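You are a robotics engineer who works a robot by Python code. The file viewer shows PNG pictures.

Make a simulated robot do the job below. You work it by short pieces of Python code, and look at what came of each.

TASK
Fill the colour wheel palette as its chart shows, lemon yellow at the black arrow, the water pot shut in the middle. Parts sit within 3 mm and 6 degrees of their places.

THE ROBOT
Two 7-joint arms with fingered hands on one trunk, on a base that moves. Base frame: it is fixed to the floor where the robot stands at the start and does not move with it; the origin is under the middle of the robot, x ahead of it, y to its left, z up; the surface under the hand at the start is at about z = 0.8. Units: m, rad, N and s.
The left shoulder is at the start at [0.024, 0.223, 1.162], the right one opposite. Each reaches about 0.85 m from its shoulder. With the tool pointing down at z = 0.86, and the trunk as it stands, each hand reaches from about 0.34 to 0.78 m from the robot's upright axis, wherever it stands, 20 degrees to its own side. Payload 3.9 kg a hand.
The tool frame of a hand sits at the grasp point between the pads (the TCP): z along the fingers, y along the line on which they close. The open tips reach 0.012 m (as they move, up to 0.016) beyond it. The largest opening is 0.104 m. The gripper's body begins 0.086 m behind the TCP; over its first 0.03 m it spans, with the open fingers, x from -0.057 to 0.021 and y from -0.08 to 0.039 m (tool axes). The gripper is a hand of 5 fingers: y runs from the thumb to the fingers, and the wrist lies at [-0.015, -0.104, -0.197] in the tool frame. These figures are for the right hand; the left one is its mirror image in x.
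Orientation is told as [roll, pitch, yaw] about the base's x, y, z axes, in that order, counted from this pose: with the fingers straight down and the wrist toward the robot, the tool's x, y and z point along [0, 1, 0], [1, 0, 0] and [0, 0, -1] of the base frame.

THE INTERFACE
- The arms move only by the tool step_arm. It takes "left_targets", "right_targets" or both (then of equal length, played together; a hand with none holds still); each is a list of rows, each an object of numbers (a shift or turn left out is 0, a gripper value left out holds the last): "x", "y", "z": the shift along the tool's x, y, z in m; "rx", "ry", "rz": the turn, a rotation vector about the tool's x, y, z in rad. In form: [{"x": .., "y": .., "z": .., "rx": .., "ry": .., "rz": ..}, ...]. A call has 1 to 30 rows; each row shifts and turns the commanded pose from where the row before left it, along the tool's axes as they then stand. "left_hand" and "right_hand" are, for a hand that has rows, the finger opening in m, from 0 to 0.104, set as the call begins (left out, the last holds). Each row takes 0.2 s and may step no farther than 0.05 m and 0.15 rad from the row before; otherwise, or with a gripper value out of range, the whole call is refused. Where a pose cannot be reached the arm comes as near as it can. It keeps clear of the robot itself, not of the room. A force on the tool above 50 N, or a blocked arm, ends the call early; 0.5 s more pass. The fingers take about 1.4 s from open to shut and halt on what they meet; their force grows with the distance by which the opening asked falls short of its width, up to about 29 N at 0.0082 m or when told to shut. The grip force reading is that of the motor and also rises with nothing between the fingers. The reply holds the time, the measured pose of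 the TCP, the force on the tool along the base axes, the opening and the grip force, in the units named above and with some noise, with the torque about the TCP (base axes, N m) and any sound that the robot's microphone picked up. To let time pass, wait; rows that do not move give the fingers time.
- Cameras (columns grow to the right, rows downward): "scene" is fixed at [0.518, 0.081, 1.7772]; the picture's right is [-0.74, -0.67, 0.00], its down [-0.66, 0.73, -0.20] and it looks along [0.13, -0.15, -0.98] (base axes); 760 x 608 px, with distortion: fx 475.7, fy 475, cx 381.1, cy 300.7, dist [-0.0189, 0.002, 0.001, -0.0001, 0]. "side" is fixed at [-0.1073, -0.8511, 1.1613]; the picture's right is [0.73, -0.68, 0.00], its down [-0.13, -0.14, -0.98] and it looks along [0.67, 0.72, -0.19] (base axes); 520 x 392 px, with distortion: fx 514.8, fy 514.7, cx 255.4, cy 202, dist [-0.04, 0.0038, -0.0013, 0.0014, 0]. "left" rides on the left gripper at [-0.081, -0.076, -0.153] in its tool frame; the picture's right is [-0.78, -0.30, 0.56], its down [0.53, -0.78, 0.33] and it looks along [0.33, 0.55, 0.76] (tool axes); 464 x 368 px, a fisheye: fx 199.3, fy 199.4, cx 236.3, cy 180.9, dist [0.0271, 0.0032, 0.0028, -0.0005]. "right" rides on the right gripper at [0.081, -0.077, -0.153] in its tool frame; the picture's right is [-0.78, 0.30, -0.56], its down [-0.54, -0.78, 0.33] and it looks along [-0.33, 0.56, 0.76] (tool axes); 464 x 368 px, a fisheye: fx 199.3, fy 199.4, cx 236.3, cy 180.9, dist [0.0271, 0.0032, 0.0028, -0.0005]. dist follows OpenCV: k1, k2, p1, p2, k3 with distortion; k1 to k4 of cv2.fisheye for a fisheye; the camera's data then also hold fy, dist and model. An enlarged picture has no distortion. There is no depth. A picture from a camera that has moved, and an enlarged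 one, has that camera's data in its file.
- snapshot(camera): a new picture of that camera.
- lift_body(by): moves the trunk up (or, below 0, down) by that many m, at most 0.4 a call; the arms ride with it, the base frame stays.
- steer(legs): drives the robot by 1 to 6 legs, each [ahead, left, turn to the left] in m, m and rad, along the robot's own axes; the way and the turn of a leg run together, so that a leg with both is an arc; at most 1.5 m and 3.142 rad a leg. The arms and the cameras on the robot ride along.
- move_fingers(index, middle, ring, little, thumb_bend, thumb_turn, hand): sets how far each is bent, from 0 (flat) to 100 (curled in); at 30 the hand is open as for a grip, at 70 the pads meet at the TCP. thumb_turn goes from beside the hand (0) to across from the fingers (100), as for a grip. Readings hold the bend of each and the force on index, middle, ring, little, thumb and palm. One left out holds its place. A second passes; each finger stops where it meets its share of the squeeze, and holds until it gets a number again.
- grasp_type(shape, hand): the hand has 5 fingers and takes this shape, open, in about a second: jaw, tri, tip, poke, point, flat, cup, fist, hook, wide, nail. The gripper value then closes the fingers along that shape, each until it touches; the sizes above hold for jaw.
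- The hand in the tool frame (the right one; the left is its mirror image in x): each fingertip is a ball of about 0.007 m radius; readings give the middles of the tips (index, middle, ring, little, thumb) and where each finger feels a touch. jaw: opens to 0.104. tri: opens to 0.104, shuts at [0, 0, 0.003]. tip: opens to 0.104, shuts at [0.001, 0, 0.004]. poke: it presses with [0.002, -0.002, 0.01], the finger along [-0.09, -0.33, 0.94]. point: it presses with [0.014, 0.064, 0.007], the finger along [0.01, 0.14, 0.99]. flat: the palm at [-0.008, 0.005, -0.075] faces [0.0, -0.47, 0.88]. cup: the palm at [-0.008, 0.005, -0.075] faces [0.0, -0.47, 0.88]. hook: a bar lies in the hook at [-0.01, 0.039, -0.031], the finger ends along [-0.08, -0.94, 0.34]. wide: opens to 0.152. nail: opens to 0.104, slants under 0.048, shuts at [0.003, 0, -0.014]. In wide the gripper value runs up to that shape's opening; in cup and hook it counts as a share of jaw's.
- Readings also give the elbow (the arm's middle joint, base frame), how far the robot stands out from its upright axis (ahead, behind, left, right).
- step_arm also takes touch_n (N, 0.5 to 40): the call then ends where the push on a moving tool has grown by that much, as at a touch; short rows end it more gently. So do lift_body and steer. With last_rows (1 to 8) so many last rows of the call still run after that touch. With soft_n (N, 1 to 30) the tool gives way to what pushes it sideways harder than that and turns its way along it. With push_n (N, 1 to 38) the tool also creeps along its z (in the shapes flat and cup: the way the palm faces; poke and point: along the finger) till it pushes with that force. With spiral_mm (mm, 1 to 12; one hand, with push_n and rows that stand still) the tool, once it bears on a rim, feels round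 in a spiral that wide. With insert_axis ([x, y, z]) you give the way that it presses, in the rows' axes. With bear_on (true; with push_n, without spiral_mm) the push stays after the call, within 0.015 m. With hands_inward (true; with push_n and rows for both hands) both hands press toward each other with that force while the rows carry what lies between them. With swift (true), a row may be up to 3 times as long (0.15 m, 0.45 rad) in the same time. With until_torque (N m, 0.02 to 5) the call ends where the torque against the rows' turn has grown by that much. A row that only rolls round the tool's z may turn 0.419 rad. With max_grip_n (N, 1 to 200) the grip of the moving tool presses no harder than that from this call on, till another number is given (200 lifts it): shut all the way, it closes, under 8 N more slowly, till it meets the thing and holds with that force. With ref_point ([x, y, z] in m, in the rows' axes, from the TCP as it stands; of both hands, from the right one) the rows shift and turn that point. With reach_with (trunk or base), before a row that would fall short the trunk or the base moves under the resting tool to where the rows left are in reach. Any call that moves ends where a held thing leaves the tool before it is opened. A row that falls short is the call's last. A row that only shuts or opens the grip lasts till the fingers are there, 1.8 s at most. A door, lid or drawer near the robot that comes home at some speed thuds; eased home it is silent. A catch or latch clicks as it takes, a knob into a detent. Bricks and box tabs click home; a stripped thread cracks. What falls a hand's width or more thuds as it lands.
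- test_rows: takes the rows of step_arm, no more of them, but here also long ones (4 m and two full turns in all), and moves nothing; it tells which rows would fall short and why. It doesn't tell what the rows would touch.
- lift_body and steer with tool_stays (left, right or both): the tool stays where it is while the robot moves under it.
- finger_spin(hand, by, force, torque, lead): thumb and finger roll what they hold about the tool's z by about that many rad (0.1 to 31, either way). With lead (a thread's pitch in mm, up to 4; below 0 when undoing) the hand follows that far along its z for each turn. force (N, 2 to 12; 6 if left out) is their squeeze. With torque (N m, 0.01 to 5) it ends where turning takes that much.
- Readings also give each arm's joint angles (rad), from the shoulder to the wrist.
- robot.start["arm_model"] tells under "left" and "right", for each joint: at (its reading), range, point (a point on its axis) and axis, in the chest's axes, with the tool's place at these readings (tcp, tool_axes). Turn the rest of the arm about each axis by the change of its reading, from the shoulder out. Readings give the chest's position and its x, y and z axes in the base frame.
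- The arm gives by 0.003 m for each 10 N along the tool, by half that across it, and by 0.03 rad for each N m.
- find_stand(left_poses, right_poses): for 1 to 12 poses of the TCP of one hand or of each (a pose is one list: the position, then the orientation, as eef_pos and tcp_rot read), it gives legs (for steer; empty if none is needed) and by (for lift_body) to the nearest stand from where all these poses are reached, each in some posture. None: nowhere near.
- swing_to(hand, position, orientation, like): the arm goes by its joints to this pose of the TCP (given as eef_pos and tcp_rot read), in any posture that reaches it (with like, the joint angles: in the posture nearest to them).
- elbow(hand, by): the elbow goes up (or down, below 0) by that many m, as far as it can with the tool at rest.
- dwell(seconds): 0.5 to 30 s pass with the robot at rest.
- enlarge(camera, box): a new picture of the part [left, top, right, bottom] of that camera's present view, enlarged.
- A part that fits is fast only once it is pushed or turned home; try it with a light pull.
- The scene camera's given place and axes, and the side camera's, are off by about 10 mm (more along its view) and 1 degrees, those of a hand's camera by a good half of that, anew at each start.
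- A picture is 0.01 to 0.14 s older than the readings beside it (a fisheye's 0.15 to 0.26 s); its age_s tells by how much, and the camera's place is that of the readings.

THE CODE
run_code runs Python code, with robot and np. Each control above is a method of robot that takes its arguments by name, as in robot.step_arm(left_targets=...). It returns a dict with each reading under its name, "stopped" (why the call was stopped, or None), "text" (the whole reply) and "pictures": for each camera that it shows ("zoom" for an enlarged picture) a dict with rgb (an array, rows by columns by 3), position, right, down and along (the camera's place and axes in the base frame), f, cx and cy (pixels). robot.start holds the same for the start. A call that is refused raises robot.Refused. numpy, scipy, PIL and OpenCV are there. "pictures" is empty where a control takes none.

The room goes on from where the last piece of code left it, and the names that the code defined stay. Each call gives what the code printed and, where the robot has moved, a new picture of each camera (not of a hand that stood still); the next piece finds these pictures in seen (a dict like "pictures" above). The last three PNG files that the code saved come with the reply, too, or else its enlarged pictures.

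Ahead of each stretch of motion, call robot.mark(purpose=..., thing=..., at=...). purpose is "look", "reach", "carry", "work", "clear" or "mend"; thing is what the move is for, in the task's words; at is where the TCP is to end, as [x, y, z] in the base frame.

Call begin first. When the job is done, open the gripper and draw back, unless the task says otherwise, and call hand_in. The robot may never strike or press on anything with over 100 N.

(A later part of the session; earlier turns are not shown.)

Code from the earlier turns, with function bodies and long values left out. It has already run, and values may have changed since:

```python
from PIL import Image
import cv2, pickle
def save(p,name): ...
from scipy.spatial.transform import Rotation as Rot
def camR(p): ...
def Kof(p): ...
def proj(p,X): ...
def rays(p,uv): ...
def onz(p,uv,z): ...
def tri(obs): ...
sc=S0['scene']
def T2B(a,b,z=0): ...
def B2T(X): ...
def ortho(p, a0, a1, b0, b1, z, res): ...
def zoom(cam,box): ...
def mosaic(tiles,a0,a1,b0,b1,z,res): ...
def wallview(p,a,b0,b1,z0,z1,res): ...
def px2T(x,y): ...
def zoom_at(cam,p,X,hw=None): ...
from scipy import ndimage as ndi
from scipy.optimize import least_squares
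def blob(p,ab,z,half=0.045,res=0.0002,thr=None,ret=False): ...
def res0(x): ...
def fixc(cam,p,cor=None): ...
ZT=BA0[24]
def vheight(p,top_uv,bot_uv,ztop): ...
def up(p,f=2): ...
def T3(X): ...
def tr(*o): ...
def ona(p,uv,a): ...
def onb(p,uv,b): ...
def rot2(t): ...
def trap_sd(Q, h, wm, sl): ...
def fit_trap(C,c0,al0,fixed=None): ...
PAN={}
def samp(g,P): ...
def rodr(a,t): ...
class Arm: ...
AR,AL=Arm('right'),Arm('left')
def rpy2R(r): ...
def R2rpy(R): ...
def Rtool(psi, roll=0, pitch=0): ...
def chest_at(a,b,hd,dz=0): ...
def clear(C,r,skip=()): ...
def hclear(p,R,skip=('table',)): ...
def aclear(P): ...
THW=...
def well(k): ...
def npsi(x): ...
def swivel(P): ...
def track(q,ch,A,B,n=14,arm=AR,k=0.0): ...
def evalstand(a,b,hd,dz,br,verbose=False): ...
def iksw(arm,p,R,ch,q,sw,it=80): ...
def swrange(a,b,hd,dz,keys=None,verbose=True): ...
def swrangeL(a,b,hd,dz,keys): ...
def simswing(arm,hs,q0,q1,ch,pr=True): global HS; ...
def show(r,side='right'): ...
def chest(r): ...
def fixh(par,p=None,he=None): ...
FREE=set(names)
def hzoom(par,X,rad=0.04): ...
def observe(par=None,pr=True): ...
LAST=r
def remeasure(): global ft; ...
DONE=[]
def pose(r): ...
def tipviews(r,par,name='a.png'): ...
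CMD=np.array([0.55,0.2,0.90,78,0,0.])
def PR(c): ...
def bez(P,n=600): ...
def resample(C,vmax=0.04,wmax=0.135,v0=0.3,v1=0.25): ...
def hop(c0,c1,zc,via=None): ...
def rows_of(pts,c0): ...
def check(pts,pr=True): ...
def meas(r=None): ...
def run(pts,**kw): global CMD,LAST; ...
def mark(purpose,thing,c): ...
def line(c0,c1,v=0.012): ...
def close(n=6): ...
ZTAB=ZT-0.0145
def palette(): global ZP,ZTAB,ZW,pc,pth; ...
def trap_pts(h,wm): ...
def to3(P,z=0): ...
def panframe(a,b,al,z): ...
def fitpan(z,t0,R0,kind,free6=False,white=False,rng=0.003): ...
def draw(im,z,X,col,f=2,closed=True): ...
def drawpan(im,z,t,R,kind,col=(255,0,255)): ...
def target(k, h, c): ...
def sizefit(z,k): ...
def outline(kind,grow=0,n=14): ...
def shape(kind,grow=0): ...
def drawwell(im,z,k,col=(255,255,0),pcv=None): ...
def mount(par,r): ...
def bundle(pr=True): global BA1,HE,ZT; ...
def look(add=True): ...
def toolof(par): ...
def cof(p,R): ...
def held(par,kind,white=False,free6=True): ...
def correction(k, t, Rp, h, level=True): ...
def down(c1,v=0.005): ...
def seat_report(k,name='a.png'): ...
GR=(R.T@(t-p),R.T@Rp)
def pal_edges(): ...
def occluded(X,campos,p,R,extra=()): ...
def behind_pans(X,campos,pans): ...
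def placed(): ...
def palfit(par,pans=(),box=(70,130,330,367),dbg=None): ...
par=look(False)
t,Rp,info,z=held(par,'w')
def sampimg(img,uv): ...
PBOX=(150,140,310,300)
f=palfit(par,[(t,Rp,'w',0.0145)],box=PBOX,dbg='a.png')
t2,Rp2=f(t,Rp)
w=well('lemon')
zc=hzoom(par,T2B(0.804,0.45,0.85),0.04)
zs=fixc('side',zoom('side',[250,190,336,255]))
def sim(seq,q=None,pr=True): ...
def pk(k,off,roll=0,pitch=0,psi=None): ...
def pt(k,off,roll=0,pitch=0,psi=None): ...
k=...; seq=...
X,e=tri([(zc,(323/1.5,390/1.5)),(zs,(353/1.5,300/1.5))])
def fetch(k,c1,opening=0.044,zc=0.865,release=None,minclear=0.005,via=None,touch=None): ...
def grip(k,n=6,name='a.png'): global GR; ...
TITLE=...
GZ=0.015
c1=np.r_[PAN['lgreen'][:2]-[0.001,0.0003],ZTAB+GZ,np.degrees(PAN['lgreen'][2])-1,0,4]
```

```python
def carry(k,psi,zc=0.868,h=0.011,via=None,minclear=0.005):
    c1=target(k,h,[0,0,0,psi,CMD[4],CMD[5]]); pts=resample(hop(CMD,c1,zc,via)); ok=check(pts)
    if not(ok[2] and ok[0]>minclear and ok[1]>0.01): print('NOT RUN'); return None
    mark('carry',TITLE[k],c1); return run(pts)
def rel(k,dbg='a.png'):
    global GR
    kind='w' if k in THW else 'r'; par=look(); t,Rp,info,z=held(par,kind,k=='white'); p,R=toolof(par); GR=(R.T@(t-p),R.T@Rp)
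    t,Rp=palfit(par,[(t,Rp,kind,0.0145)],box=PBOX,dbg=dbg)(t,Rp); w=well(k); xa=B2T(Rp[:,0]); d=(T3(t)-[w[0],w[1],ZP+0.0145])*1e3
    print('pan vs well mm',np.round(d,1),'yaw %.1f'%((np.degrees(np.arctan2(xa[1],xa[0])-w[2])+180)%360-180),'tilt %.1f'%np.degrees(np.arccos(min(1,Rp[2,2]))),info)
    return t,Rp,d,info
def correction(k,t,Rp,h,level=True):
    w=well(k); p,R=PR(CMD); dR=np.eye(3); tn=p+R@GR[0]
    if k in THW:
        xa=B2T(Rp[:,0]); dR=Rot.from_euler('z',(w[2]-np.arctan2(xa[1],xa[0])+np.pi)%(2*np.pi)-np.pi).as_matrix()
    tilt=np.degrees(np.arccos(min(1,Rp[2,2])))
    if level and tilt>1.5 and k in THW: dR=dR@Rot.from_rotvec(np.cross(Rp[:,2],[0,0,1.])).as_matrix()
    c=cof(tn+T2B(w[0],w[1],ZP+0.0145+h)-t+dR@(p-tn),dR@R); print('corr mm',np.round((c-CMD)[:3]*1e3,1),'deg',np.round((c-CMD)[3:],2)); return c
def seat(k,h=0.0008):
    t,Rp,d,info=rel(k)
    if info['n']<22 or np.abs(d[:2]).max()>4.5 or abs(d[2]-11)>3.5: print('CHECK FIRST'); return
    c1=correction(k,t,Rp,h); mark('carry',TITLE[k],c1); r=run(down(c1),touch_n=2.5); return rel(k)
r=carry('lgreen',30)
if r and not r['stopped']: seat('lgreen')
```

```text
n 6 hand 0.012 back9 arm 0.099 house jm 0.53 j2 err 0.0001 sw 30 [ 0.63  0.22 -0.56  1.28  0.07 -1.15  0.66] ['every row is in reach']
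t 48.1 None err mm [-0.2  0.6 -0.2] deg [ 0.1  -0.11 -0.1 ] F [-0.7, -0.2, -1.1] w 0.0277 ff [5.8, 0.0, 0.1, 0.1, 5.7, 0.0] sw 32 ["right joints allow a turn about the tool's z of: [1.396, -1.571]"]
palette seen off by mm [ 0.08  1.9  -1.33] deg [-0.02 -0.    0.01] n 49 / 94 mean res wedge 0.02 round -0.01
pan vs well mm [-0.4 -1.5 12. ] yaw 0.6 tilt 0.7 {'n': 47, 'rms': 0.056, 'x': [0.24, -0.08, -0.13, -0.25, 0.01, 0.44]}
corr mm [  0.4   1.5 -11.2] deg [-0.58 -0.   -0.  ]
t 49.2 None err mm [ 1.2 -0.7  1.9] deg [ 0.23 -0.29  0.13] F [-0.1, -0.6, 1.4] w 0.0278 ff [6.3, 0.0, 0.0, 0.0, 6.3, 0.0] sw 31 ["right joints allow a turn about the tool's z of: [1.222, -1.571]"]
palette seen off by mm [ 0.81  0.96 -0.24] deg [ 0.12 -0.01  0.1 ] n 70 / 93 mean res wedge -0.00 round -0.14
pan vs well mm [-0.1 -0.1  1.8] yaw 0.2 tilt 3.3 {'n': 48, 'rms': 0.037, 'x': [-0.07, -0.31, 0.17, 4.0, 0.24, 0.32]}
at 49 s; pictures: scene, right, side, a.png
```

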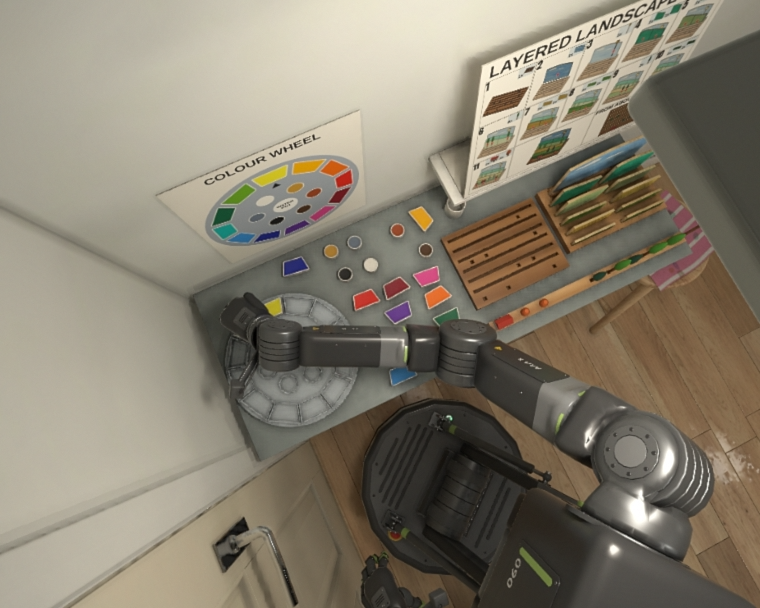

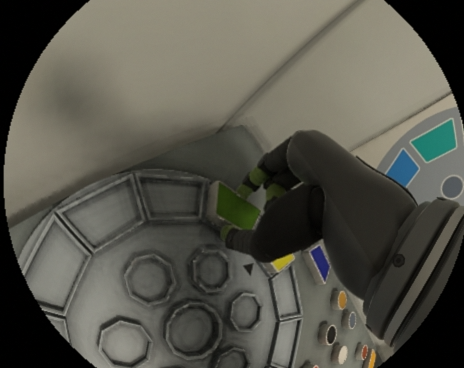

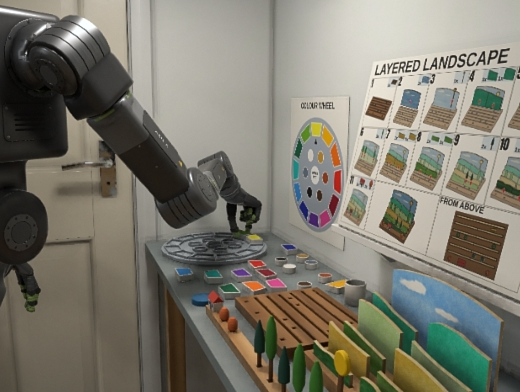

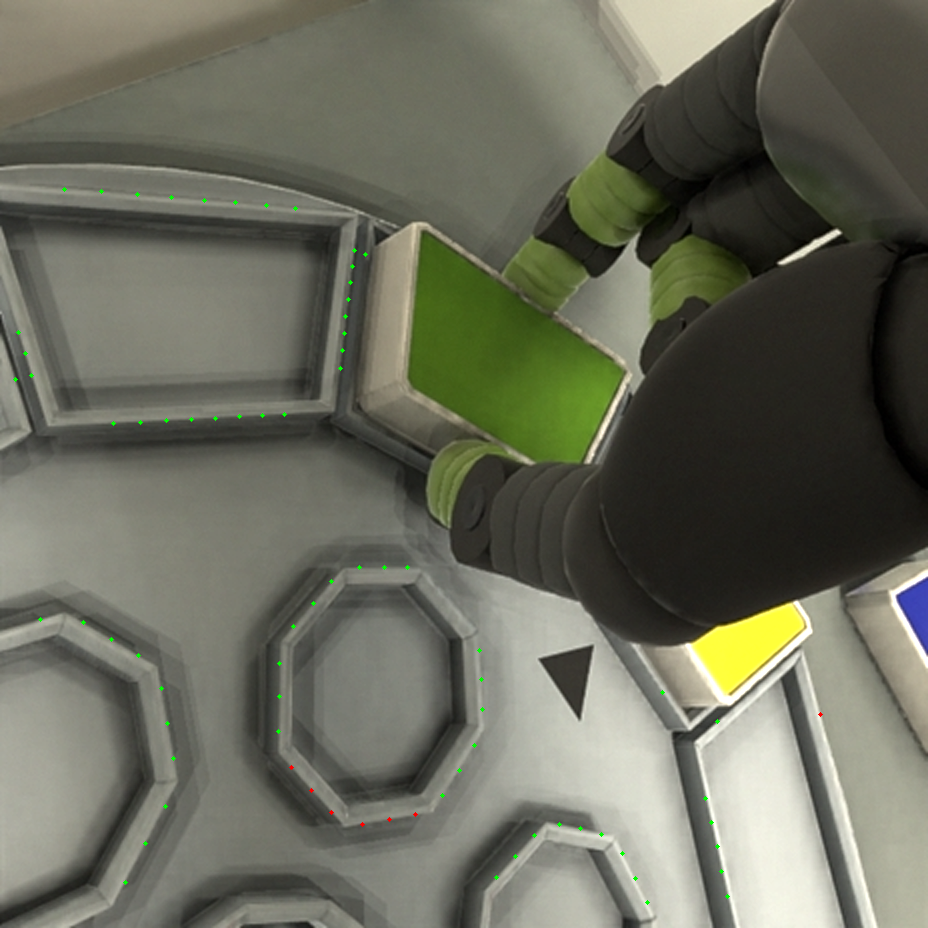

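```python
def nudge(k,dt,dr=0,dz=0):
    w=well(k); c=CMD.copy(); c[:2]+=rot2(w[2])@[dr,dt]; c[2]+=dz
    mark('carry',TITLE[k],c); return run([c],touch_n=3)
nudge('lgreen',-0.0009,0,-0.0008); rel('lgreen');
```

```text
t 49.6 None err mm [0.7 0.2 2.6] deg [ 0.23 -0.29  0.13] F [1.5, -1.0, 3.3] w 0.0278 ff [6.5, 0.0, 0.0, 0.1, 6.6, 0.0] sw 31 ["right joints allow a turn about the tool's z of: [1.222, -1.571]"]
palette seen off by mm [0.93 1.06 0.38] deg [0.08 0.02 0.11] n 71 / 93 mean res wedge -0.01 round -0.15
pan vs well mm [ 0.3 -0.3  1. ] yaw 0.4 tilt 4.3 {'n': 47, 'rms': 0.035, 'x': [0.25, -0.24, -0.0, 0.92, 0.06, 0.15]}
at 50 s; pictures: scene, side, a.png
```

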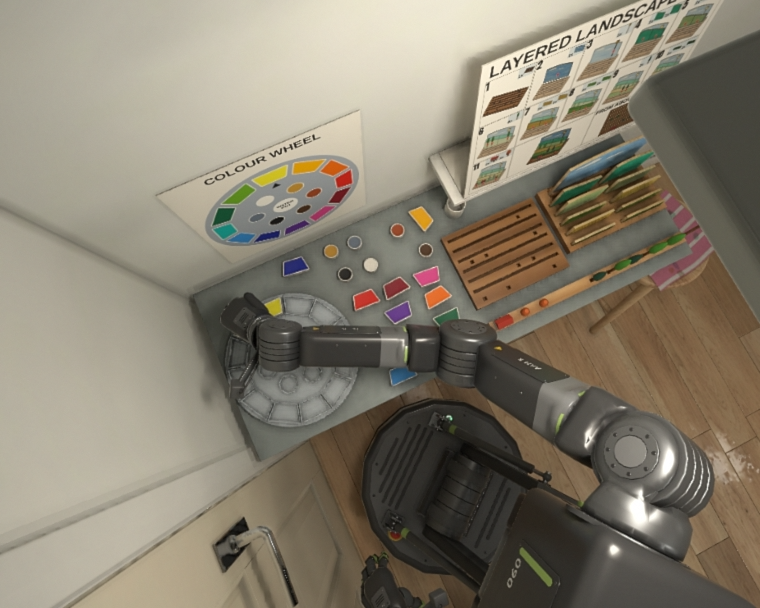

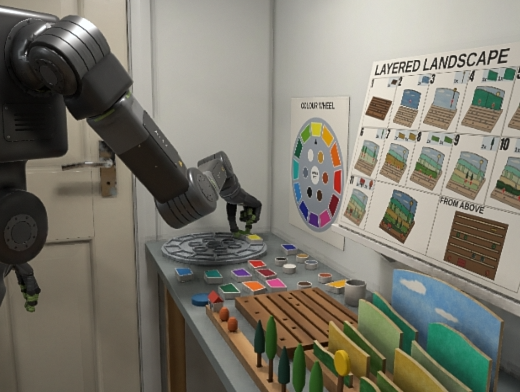

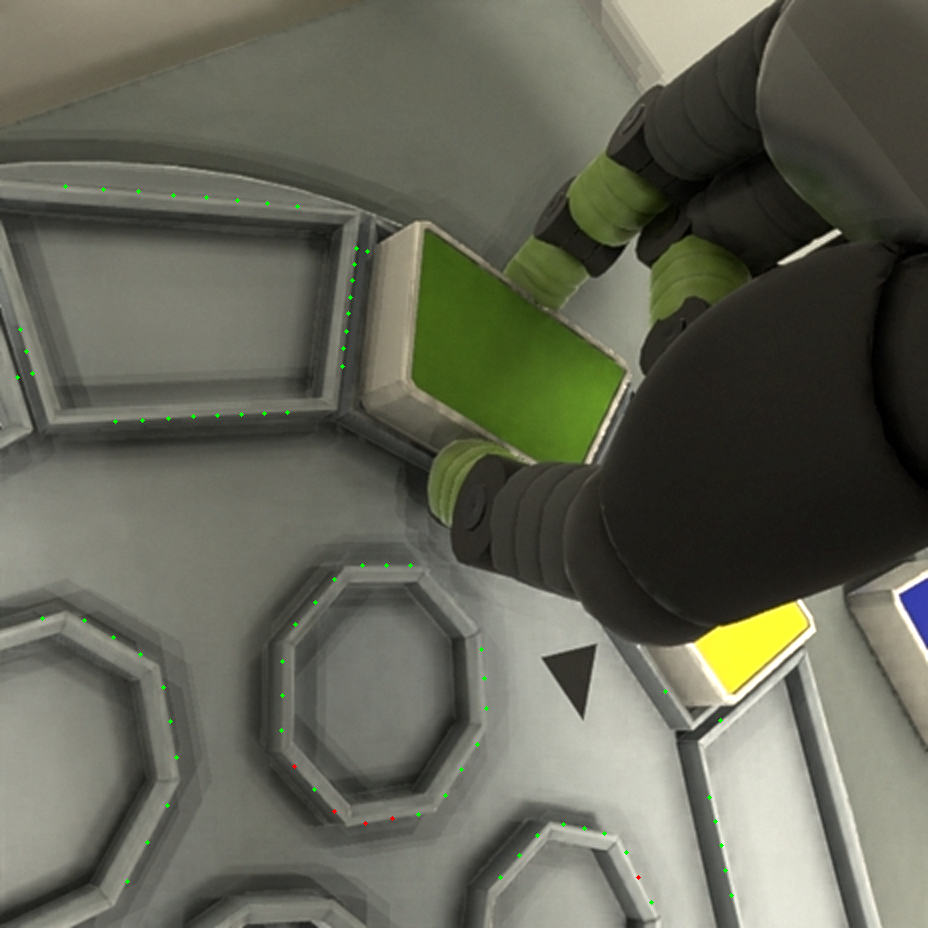

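```python
def loop(k,dt,dr=0,up_=0.002,dz=0.0):
    w=well(k); c=CMD.copy(); c[:2]+=rot2(w[2])@[dr,dt]; u=c.copy(); u[2]+=up_; c[2]+=dz
    mark('carry',TITLE[k],c); return run([u,u,(u+c)/2,c],touch_n=4)
z=hzoom(look(False),T2B(*well('lemon')[:2],ZP+0.0145),0.04); print('lemon in this view',fitpan(z,*panframe(*well('lemon'),ZP+0.0145),'w',True)[2])
loop('lgreen',-0.0008,0,0.0028,0.0003); rel('lgreen');
```

```text
lemon in this view {'n': 18, 'rms': 0.018, 'x': [0.81, -1.48, 0.06, 0.28, -0.7, 0.84]}
t 50.8 None err mm [-0.6 -0.1  1.6] deg [ 0.23 -0.17  0.13] F [0.7, 0.2, 0.9] w 0.0278 ff [6.2, 0.0, 0.0, 0.0, 6.6, 0.0] sw 31 ["right joints allow a turn about the tool's z of: [1.222, -1.571]"]
palette seen off by mm [ 0.75  1.91 -0.51] deg [ 0.08 -0.06  0.06] n 67 / 96 mean res wedge 0.01 round -0.17
pan vs well mm [ 0.1 -0.5  0.2] yaw 0.0 tilt 0.4 {'n': 50, 'rms': 0.042, 'x': [-0.14, 0.93, -0.53, -4.2, -0.3, -0.47]}
at 51 s; pictures: scene, side, a.png
```

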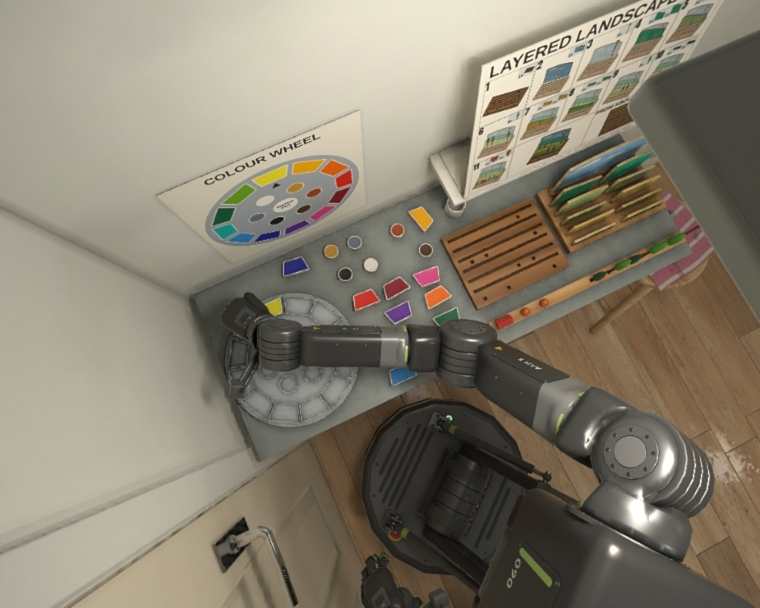

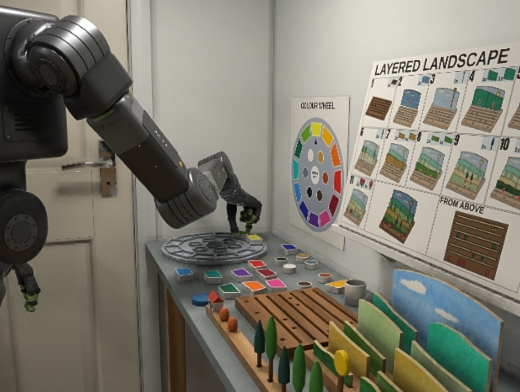

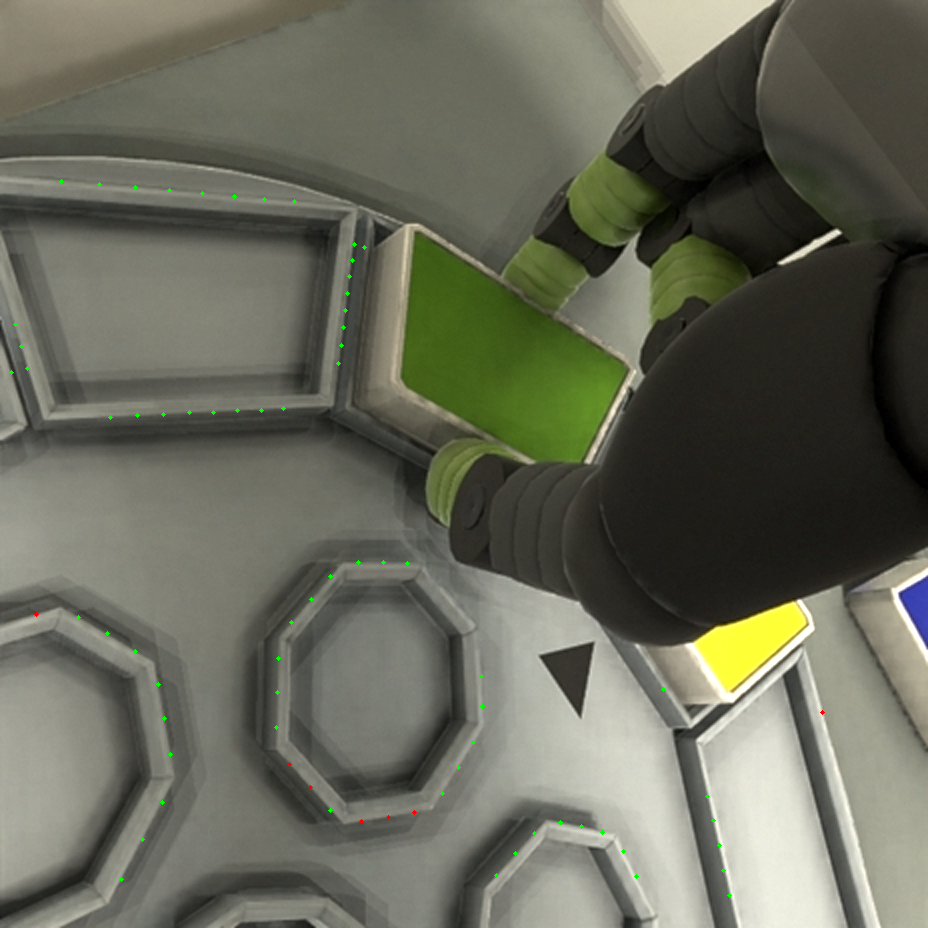

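```python
BIAS=-0.00045
def correction(k,t,Rp,h,level=True):
    w=well(k); p,R=PR(CMD); dR=np.eye(3); tn=p+R@GR[0]
    if k in THW:
        xa=B2T(Rp[:,0]); dR=Rot.from_euler('z',(w[2]-np.arctan2(xa[1],xa[0])+np.pi)%(2*np.pi)-np.pi).as_matrix()
    tilt=np.degrees(np.arccos(min(1,Rp[2,2])))
    if level and tilt>1.5 and k in THW: dR=dR@Rot.from_rotvec(np.cross(Rp[:,2],[0,0,1.])).as_matrix()
    c=cof(tn+T2B(w[0],w[1],ZP+0.0145+h)+BIAS*Rtool(CMD[3])[:,0]-t+dR@(p-tn),dR@R); print('corr mm',np.round((c-CMD)[:3]*1e3,1),'deg',np.round((c-CMD)[3:],2)); return c
def gpose(ab,zc,psi,roll=0,pitch=0,dx=0,dy=0):
    # TCP pose that puts the middle between the tips' centres at (ab, zc), shifted by dx, dy along the level tool axes
    R0=Rtool(psi); X=T2B(ab[0],ab[1],zc)+R0[:,0]*dx+R0[:,1]*dy
    return np.r_[T3(X-Rtool(psi,roll,pitch)@[0,0,0.0035]),psi,roll,pitch]
GH=0.0115
c1=gpose(PAN['dblue'][:2],ZTAB+GH+0.0005,np.degrees(PAN['dblue'][2])-90,22,2)
r=fetch('dblue',c1,0.061,release=('lgreen',0.042))
if r and not r['stopped'] and np.linalg.norm(r['right_ft_force'])<2: grip('dblue',8)
```

```text
n 12 hand 0.013 back11 arm 0.071 back jm 0.62 j2 err 0.0001 sw 60 [ 0.62  0.69 -0.71  1.26  0.94 -0.71 -0.65] ['every row is in reach']
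t 52.4 None err mm [-0.2  0.   1.2] deg [ 0.16 -0.06 -0.1 ] F [2.4, -0.1, 2.1] w 0.0409 ff [0.0, 0.0, 0.0, 0.1, 2.9, 0.0] sw 31 ["right joints allow a turn about the tool's z of: [1.222, -1.571]"]
t 56.0 None err mm [-1.2  0.8  0.7] deg [ 0.13 -0.01 -0.08] F [-0.3, -1.0, 0.2] w 0.062 ff [0.0, 0.0, 0.0, 0.1, 0.0, 0.1] sw 60 ["right joints allow a turn about the tool's z of: [2.967, -1.396]"]
t 57.5 None err mm [-1.1  0.7  0.3] deg [ 0.13 -0.01 -0.08] F [-0.4, -0.3, 1.3] w 0.0455 ff [7.5, 0.1, 0.0, 0.0, 7.6, 0.0] sw 60 ["right joints allow a turn about the tool's z of: [2.967, -1.396]"]
touch [0.0011, 0.0235, 0.0032] [0.0004, -0.0257, 0.0022] meanF [-0.27, 0.14, 0.17]
in hand mm [-4.5 -0.3  5.7] {'n': 34, 'rms': 0.037, 'x': [-4.55, -1.2, -1.98, 0.22, 0.14, -0.49]}
at 58 s; pictures: scene, right, side, a.png
```

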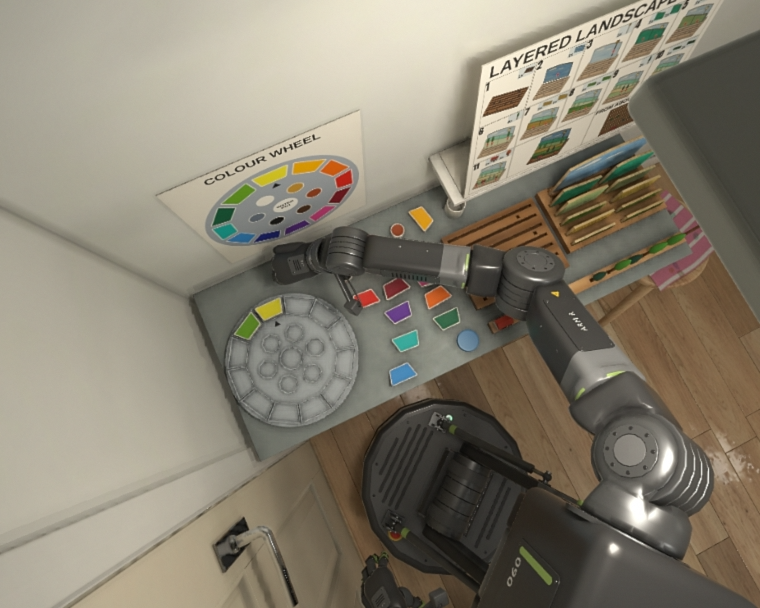

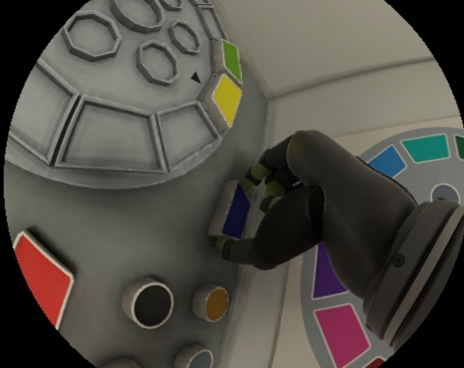

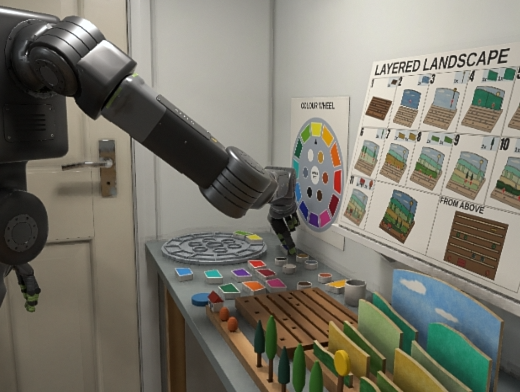

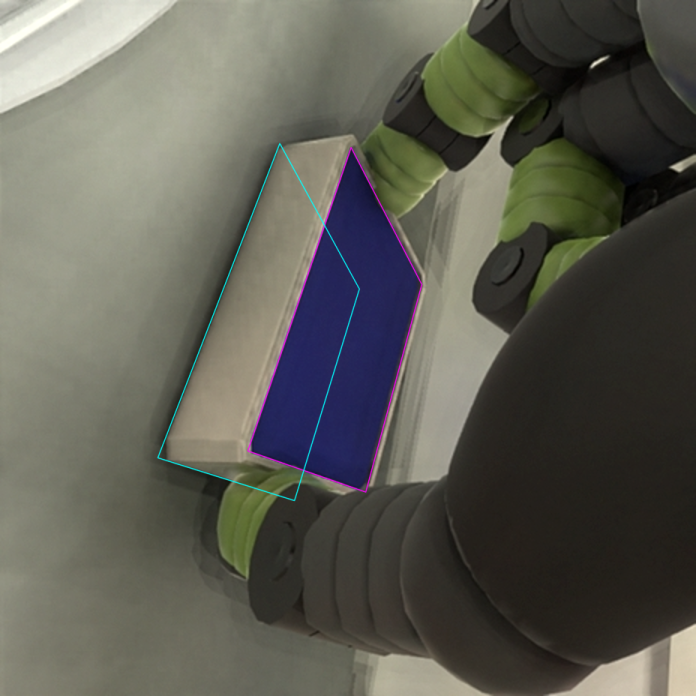

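```python
par=look(False); p,R=toolof(par)
z1=hzoom(par,p+R@GR[0]-[0,0,0.006],0.032); z2=hzoom(par,T2B(*PAN['black'][:2],ZT-0.005),0.022)
Image.fromarray(np.clip(np.hstack([up(z1,1.7),up(z2,1.7)])*1.5,0,255).astype(np.uint8)).save('a.png')
for k in ['lemon','lgreen']:
    z=fixc('scene',zoom_at('scene',fixc('scene',sc),T2B(*well(k)[:2],ZP+0.0145))); print(k,fitpan(z,*panframe(*well(k),ZP+0.0145),'w')[2])
save(z,'b.png')
for k in['black','ochre']: print(k,fitpan(hzoom(par,T2B(*PAN[k][:2],ZT),0.03),*panframe(*PAN[k],ZT),'r')[2])
```

```text
lemon {'n': 55, 'rms': 0.066, 'x': [-0.11, -0.35, 0.0, -0.0, -0.0, 0.55]}
lgreen {'n': 56, 'rms': 0.075, 'x': [-0.82, -0.05, -0.0, -0.0, 0.0, 0.33]}
black {'n': 33, 'rms': 0.12, 'x': [2.8, 1.48, -0.0, 0.0, 0.0, 0.0]}
ochre {'n': 33, 'rms': 0.099, 'x': [3.25, 1.22, -0.0, 0.0, 0.0, -0.0]}
at 58 s; pictures: a.png, b.png
```

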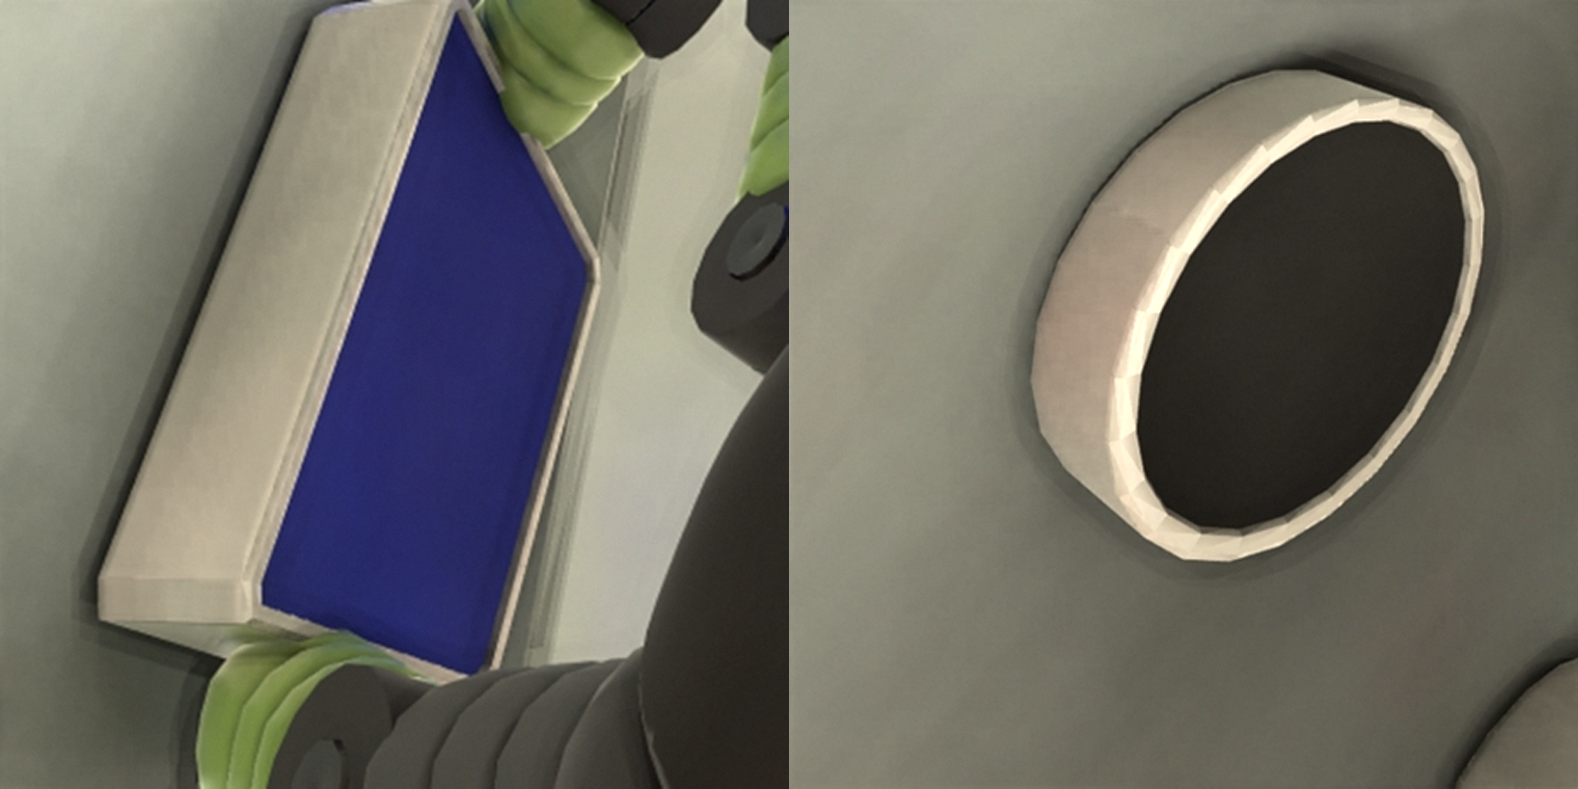

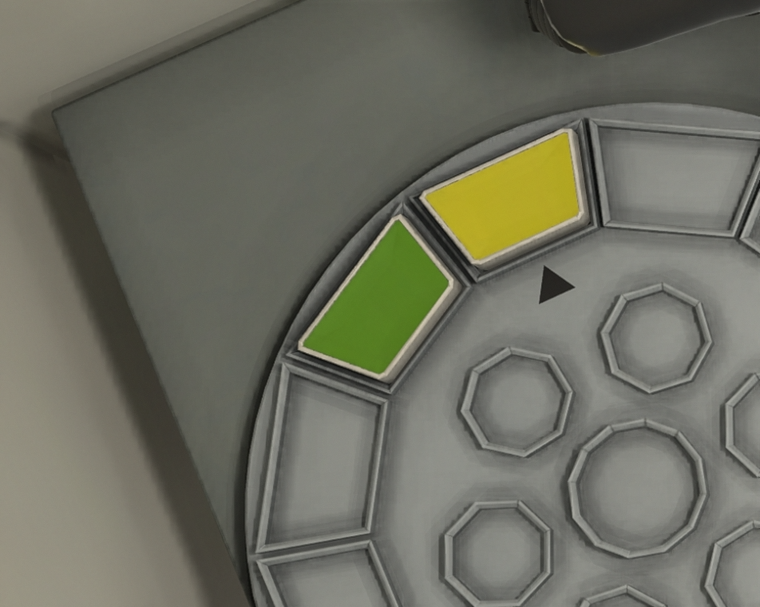

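```python
KNOWN={}   # pans in their wells, as the scene camera measured them
def survey(keys):
    for k in keys:
        kind='w' if k in THW else 'r'; w=well(k)
        z=fixc('scene',zoom_at('scene',fixc('scene',sc),T2B(*w[:2],ZP+0.0145))); t,Rp,info,U=fitpan(z,*panframe(*w,ZP+0.0145),kind,False,k=='white')
        if info['n']>=40: KNOWN[k]=(t,Rp); print(k,'in well: radial, tangential mm',info['x'][:2],'deg',info['x'][5],'n',info['n'])
        else: print(k,'hidden',info['n'])
def camfit(par,c):
    f=fixh(par); p,R=toolof(par); items={k:panframe(*PAN[k],ZT) for k in FREE}; items.update(KNOWN); O=[]
    for k,(t0,R0) in items.items():
        uv=proj(f,t0)[0]; kind='w' if k in THW else 'r'
        if np.linalg.norm(t0-f['position'])>0.33 or np.hypot(uv[0]-236,uv[1]-181)>205 or not(20<uv[1]<348): continue
        if occluded(to3(shape(kind))@R0.T+t0,f['position'],p,R).any(): continue
        z=hzoom(par,t0,0.04)
        if z is None: continue
        try: t,Rp,info,U=fitpan(z,t0,R0,kind,False,False,0.004)
        except Exception as e: continue
        if len(U)>=44 and info['n']>=25: O.append((k,t0,(t-f['position'])/np.linalg.norm(t-f['position'])))
    sig=np.array([1.5e-3]*3+[2e-3]*3)
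    def res(x):
        r=[]
        for k,t0,d in O:
            X=Rot.from_rotvec(x[3:]).as_matrix()@(t0-c)+c+x[:3]-f['position']; r+=list((X-d*(X@d))/1.5e-4)
        return np.r_[r,x/sig]
    s=least_squares(res,np.zeros(6),loss='soft_l1',x_scale=sig); x=s.x; sd=np.sqrt(np.diag(np.linalg.inv(s.jac.T@s.jac)))
    print('world seen off by mm',np.round(T3(x[:3])*1e3,2),'sd z %.2f'%(sd[2]*1e3),'deg',np.round(np.degrees(x[3:]),2),[o[0] for o in O],'rms %.2f'%(np.sqrt(np.mean(s.fun[:-6]**2))*0.15 if O else 0))
    return x,sd
def inhand(k,name='a.png'):
    global GR
    kind='w' if k in THW else 'r'; par=look(); p,R=toolof(par); t0,R0=panframe(*PAN[k],ZT); x,sd=camfit(par,t0)
    t0=t0+x[:3]; R0=Rot.from_rotvec(x[3:]).as_matrix()@R0; z=hzoom(par,t0,0.045)
    t6,R6,info6,U=fitpan(z,t0,R0,kind,True,k=='white',rng=0.004)
    t,Rp,info,U=fitpan(z,t0,R0,kind,False,k=='white',rng=0.004); print('free fit',np.round(R.T@(t6-p)*1e3,1),info6)
    if sd[2]>0.0006: t,Rp=t6,R6
    GR=(R.T@(t-p),R.T@Rp); print('in hand mm',np.round(GR[0]*1e3,1),info)
    im=np.clip(up(z)*1.3,0,255).astype(np.uint8); drawpan(im,z,t,Rp,kind); Image.fromarray(cv2.resize(im,None,fx=0.75,fy=0.75,interpolation=cv2.INTER_AREA)).save(name)
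survey(['lemon','lgreen']); inhand('dblue')
```

```text
lemon in well: radial, tangential mm [-0.12, -0.36] deg 0.55 n 55
lgreen in well: radial, tangential mm [-0.81, -0.05] deg 0.29 n 54
world seen off by mm [2.58 1.44 0.48] sd z 0.17 deg [-0.02 -0.02 -0.09] ['black', 'ochre', 'lemon', 'lgreen'] rms 0.04
free fit [-4.6 -0.2  5.6] {'n': 34, 'rms': 0.042, 'x': [-2.17, 0.62, -2.36, 0.19, 0.37, -0.35]}
in hand mm [-3.  -1.4  2.4] {'n': 28, 'rms': 0.049, 'x': [0.54, 1.86, -0.0, 0.0, -0.0, -0.17]}
at 58 s; pictures: a.png
```

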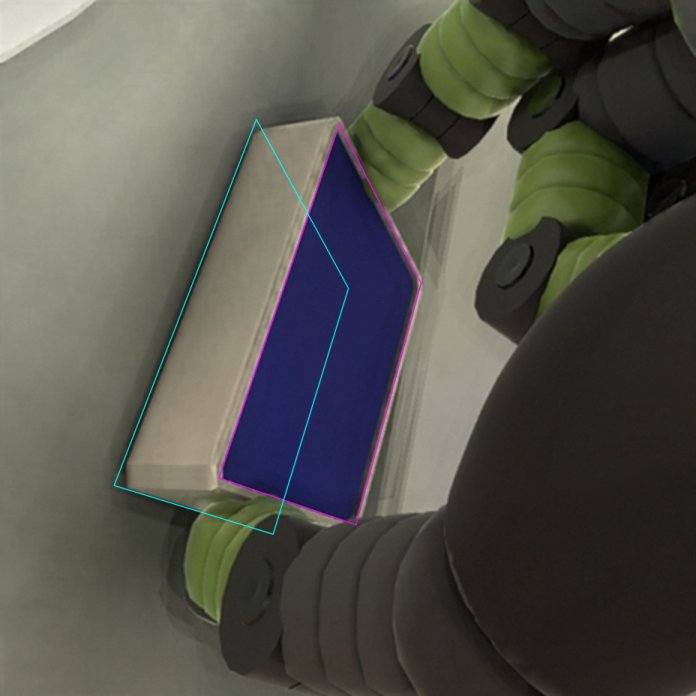

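```python
import inspect
def fitpan(z,t0,R0,kind,free6=False,white=False,rng=0.003):
    img=cv2.GaussianBlur(z['rgb'].astype(np.float32),(0,0),0.6); x=np.zeros(6)
    def fr(x): return t0+R0@x[:3],R0@Rot.from_rotvec(x[3:]).as_matrix()
    P,N=outline(kind,0.0014 if white else 0)
    sig=np.array([5e-3,5e-3,1e-6,0.05,0.05,0.2]) if free6==2 else np.array([5e-3,5e-3,7e-4,0.05,0.05,0.2]) if free6 else np.array([5e-3,5e-3,1e-6,1e-5,1e-5,0.2])
    if kind!='w': sig[5]=1e-5
    for it,rg in enumerate([rng,0.0014,0.001]):
        t,R=fr(x); s=np.arange(-rg-0.0008,rg+0.0008,0.00005); Q=P[:,None]+N[:,None]*s[None,:,None]
        uv=proj(z,to3(Q).reshape(-1,3)@R.T+t).reshape(Q.shape); I=sampimg(img,uv)
        C=sampimg(img,proj(z,to3(P*0.6)@R.T+t)); ch=lambda I:I/(np.linalg.norm(I,axis=-1,keepdims=True)+1e-3)
        c0=np.median(ch(C),0); m=I.min(-1); g=ndi.gaussian_filter1d(m,3,axis=1,order=1)*20*(-1 if white else 1)
        k=12; sc_=g.copy(); sc_[:,:16]=0; sc_[:,-16:]=0
        outw=np.roll(I.min(-1)/(I.max(-1)+1e-3),-k,1)
        if not white:
            ins=np.minimum(*[np.roll(np.linalg.norm(ch(I)-c0,axis=-1),kk,1) for kk in(12,24)])
            sc_[(ins>0.2)|(outw<0.62)]=0
        else: sc_[outw<0.62]=0
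        j=sc_.argmax(1); v=sc_[np.arange(len(j)),j]; ok=v>max(8,0.3*np.percentile(v,80))
        U=uv[np.arange(len(j)),j][ok]; D=rays(z,U); Pk,Nk=P[ok],N[ok]
        def res(x):
            t,R=fr(x); o=R.T@(z['position']-t); d=D@R; H=o-d*(o[2]/d[:,2])[:,None]
            e=((H[:,:2]-Pk)*Nk).sum(1) if kind=='w' else np.linalg.norm(H[:,:2],axis=1)-np.linalg.norm(Pk,axis=1)
            return np.r_[e/(2e-4 if it else 5e-4),x/sig]
        so=least_squares(res,x,loss='cauchy',x_scale=sig); x=so.x
    e=so.fun[:-6]*0.2; return fr(x)+(dict(n=int((abs(e)<0.35).sum()),rms=round(float(np.sqrt(np.mean(e[abs(e)<0.6]**2))),3),x=np.round(np.r_[x[:3]*1e3,np.degrees(x[3:])],2).tolist()),U)
def inhand(k,name='a.png'):
    global GR,GR0,GF
    kind='w' if k in THW else 'r'; par=look(); p,R=toolof(par); t0,R0=panframe(*PAN[k],ZT); x,sd=camfit(par,t0)
    t0=t0+x[:3]; R0=Rot.from_rotvec(x[3:]).as_matrix()@R0; z=hzoom(par,t0,0.045)
    t,Rp,info,U=fitpan(z,t0,R0,kind,False,k=='white',rng=0.004)
    t6,R6,info6,U=fitpan(z,t,Rp,kind,2,k=='white',rng=0.002)
    GR=GR0=(R.T@(t-p),R.T@Rp); GF=(R.T@(t6-p),R.T@R6); print('in hand mm',np.round(GR[0]*1e3,1),info,'| tilt fit',info6['x'])
    im=np.clip(up(z)*1.3,0,255).astype(np.uint8); drawpan(im,z,t,Rp,kind); Image.fromarray(cv2.resize(im,None,fx=0.75,fy=0.75,interpolation=cv2.INTER_AREA)).save(name)
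def held(par,kind,white=False):
    p,R=toolof(par); z=hzoom(par,p+R@GR0[0],0.045)
    t,Rp,info,U=fitpan(z,p+R@GF[0],R@GF[1],kind,2,white,rng=0.0025)
    return t+R@(GR0[0]-GF[0]),Rp@GF[1].T@GR0[1],info,z
def grip(k,n=8,name='a.png'):
    r=close(n); FREE.discard(k); print('touch',r['right_touch'][0],r['right_touch'][4],'meanF',r.get('right_mean force')); inhand(k,name); return r
inhand('dblue','b.png')
r=carry('dblue',60)
if r and not r['stopped']:
    rel('dblue'); Image.fromarray(up(zoom('side',[150,210,236,275]),1.5)).save('b.png')
```

```text
world seen off by mm [2.59 1.41 0.44] sd z 0.17 deg [-0.01 -0.02 -0.1 ] ['black', 'ochre', 'lemon', 'lgreen'] rms 0.05
in hand mm [-2.9 -1.3  2.3] {'n': 44, 'rms': 0.135, 'x': [0.68, 1.88, -0.0, 0.0, -0.0, -0.14]} | tilt fit [-0.03, 0.39, -0.0, 1.77, -0.42, -1.85]
n 12 hand 0.013 back11 arm 0.057 house jm 0.56 j6 err 0.0001 sw 31 [ 0.46  0.18 -0.92  1.72 -0.16 -1.43  0.42] ['every row is in reach']
t 61.0 None err mm [ 0.4  1.  -0.3] deg [ 0.06 -0.01  0.22] F [0.4, 0.1, -0.7] w 0.0445 ff [7.3, 0.0, 0.0, 0.1, 7.3, 0.0] sw 30 ["right joints allow a turn about the tool's z of: [0.873, -2.967]"]
palette seen off by mm [ 1.54 -1.23  0.43] deg [-0.15  0.12  0.01] n 66 / 124 mean res wedge 0.08 round -0.03
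pan vs well mm [-3.   1.6 10.9] yaw 0.9 tilt 0.8 {'n': 44, 'rms': 0.124, 'x': [0.43, 0.23, -0.0, -0.4, 0.04, 0.73]}
at 61 s; pictures: scene, right, side, a.png, b.png
```

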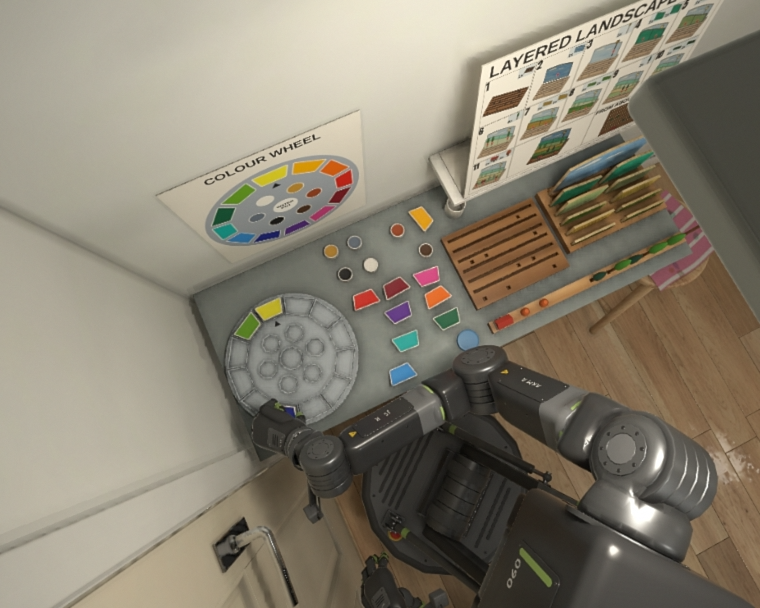

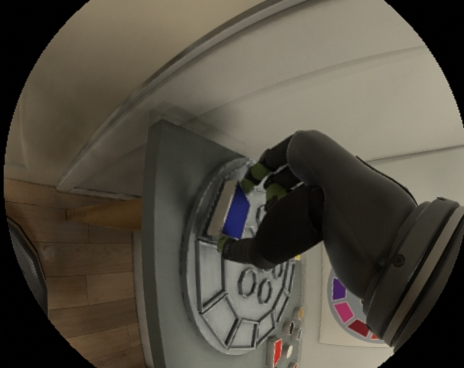

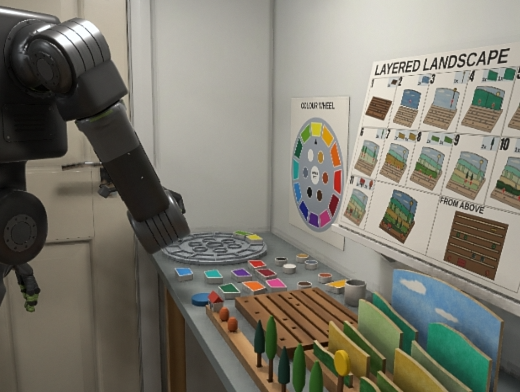

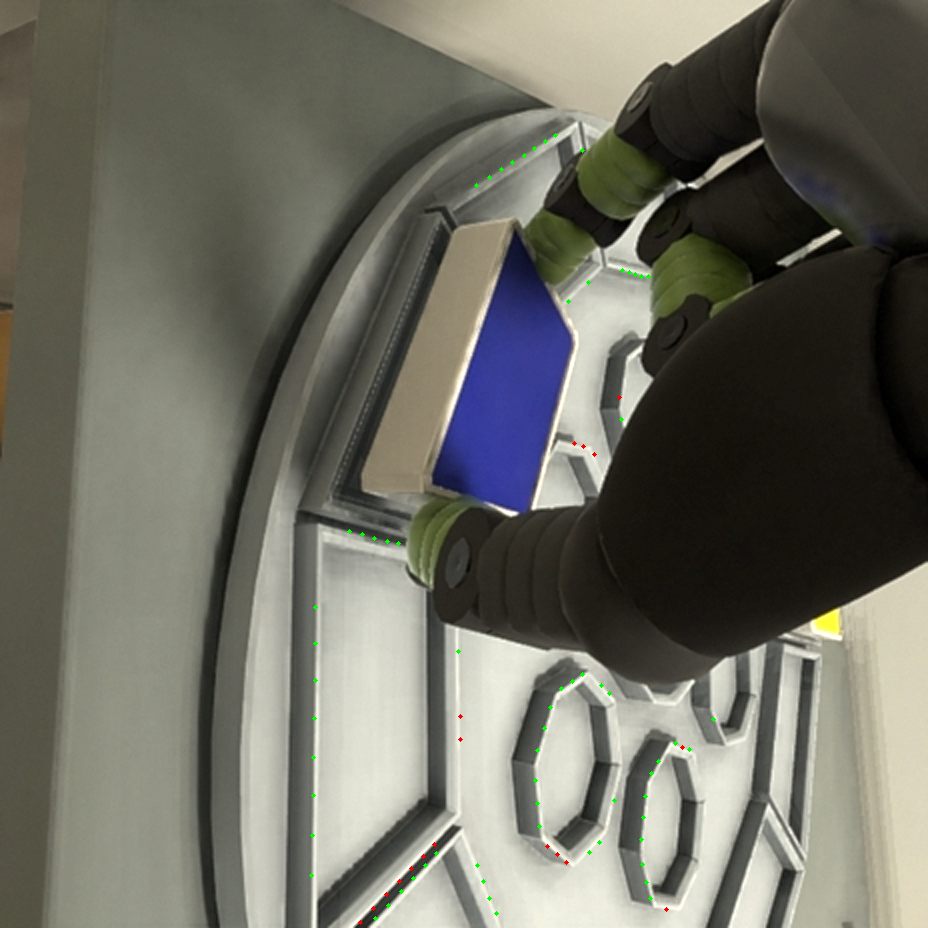

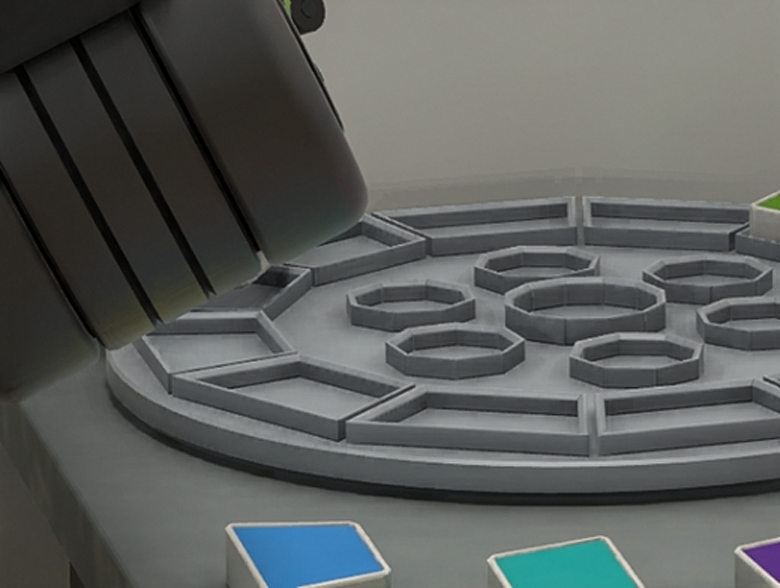

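```python
def scenecheck(k,h,name='a.png'):
    kind='w' if k in THW else 'r'; w=well(k)
    z=fixc('scene',zoom_at('scene',fixc('scene',sc),T2B(*w[:2],ZP+0.0145))); t,Rp,info,U=fitpan(z,*panframe(*w,ZP+0.0145+h),kind,False,k=='white',rng=0.005); print('scene: radial, tang',info)
    im=np.clip(up(z)*1.3,0,255).astype(np.uint8); drawpan(im,z,t,Rp,kind); c=(proj(z,t)[0]*2).astype(int); Image.fromarray(im[max(0,c[1]-300):c[1]+300,max(0,c[0]-300):c[0]+300]).save(name); return t,Rp,info
scenecheck('dblue',0.011);
```

```text
scene: radial, tang {'n': 24, 'rms': 0.079, 'x': [-4.29, -1.07, 0.0, -0.0, 0.0, 0.12]}
at 61 s; pictures: a.png
```

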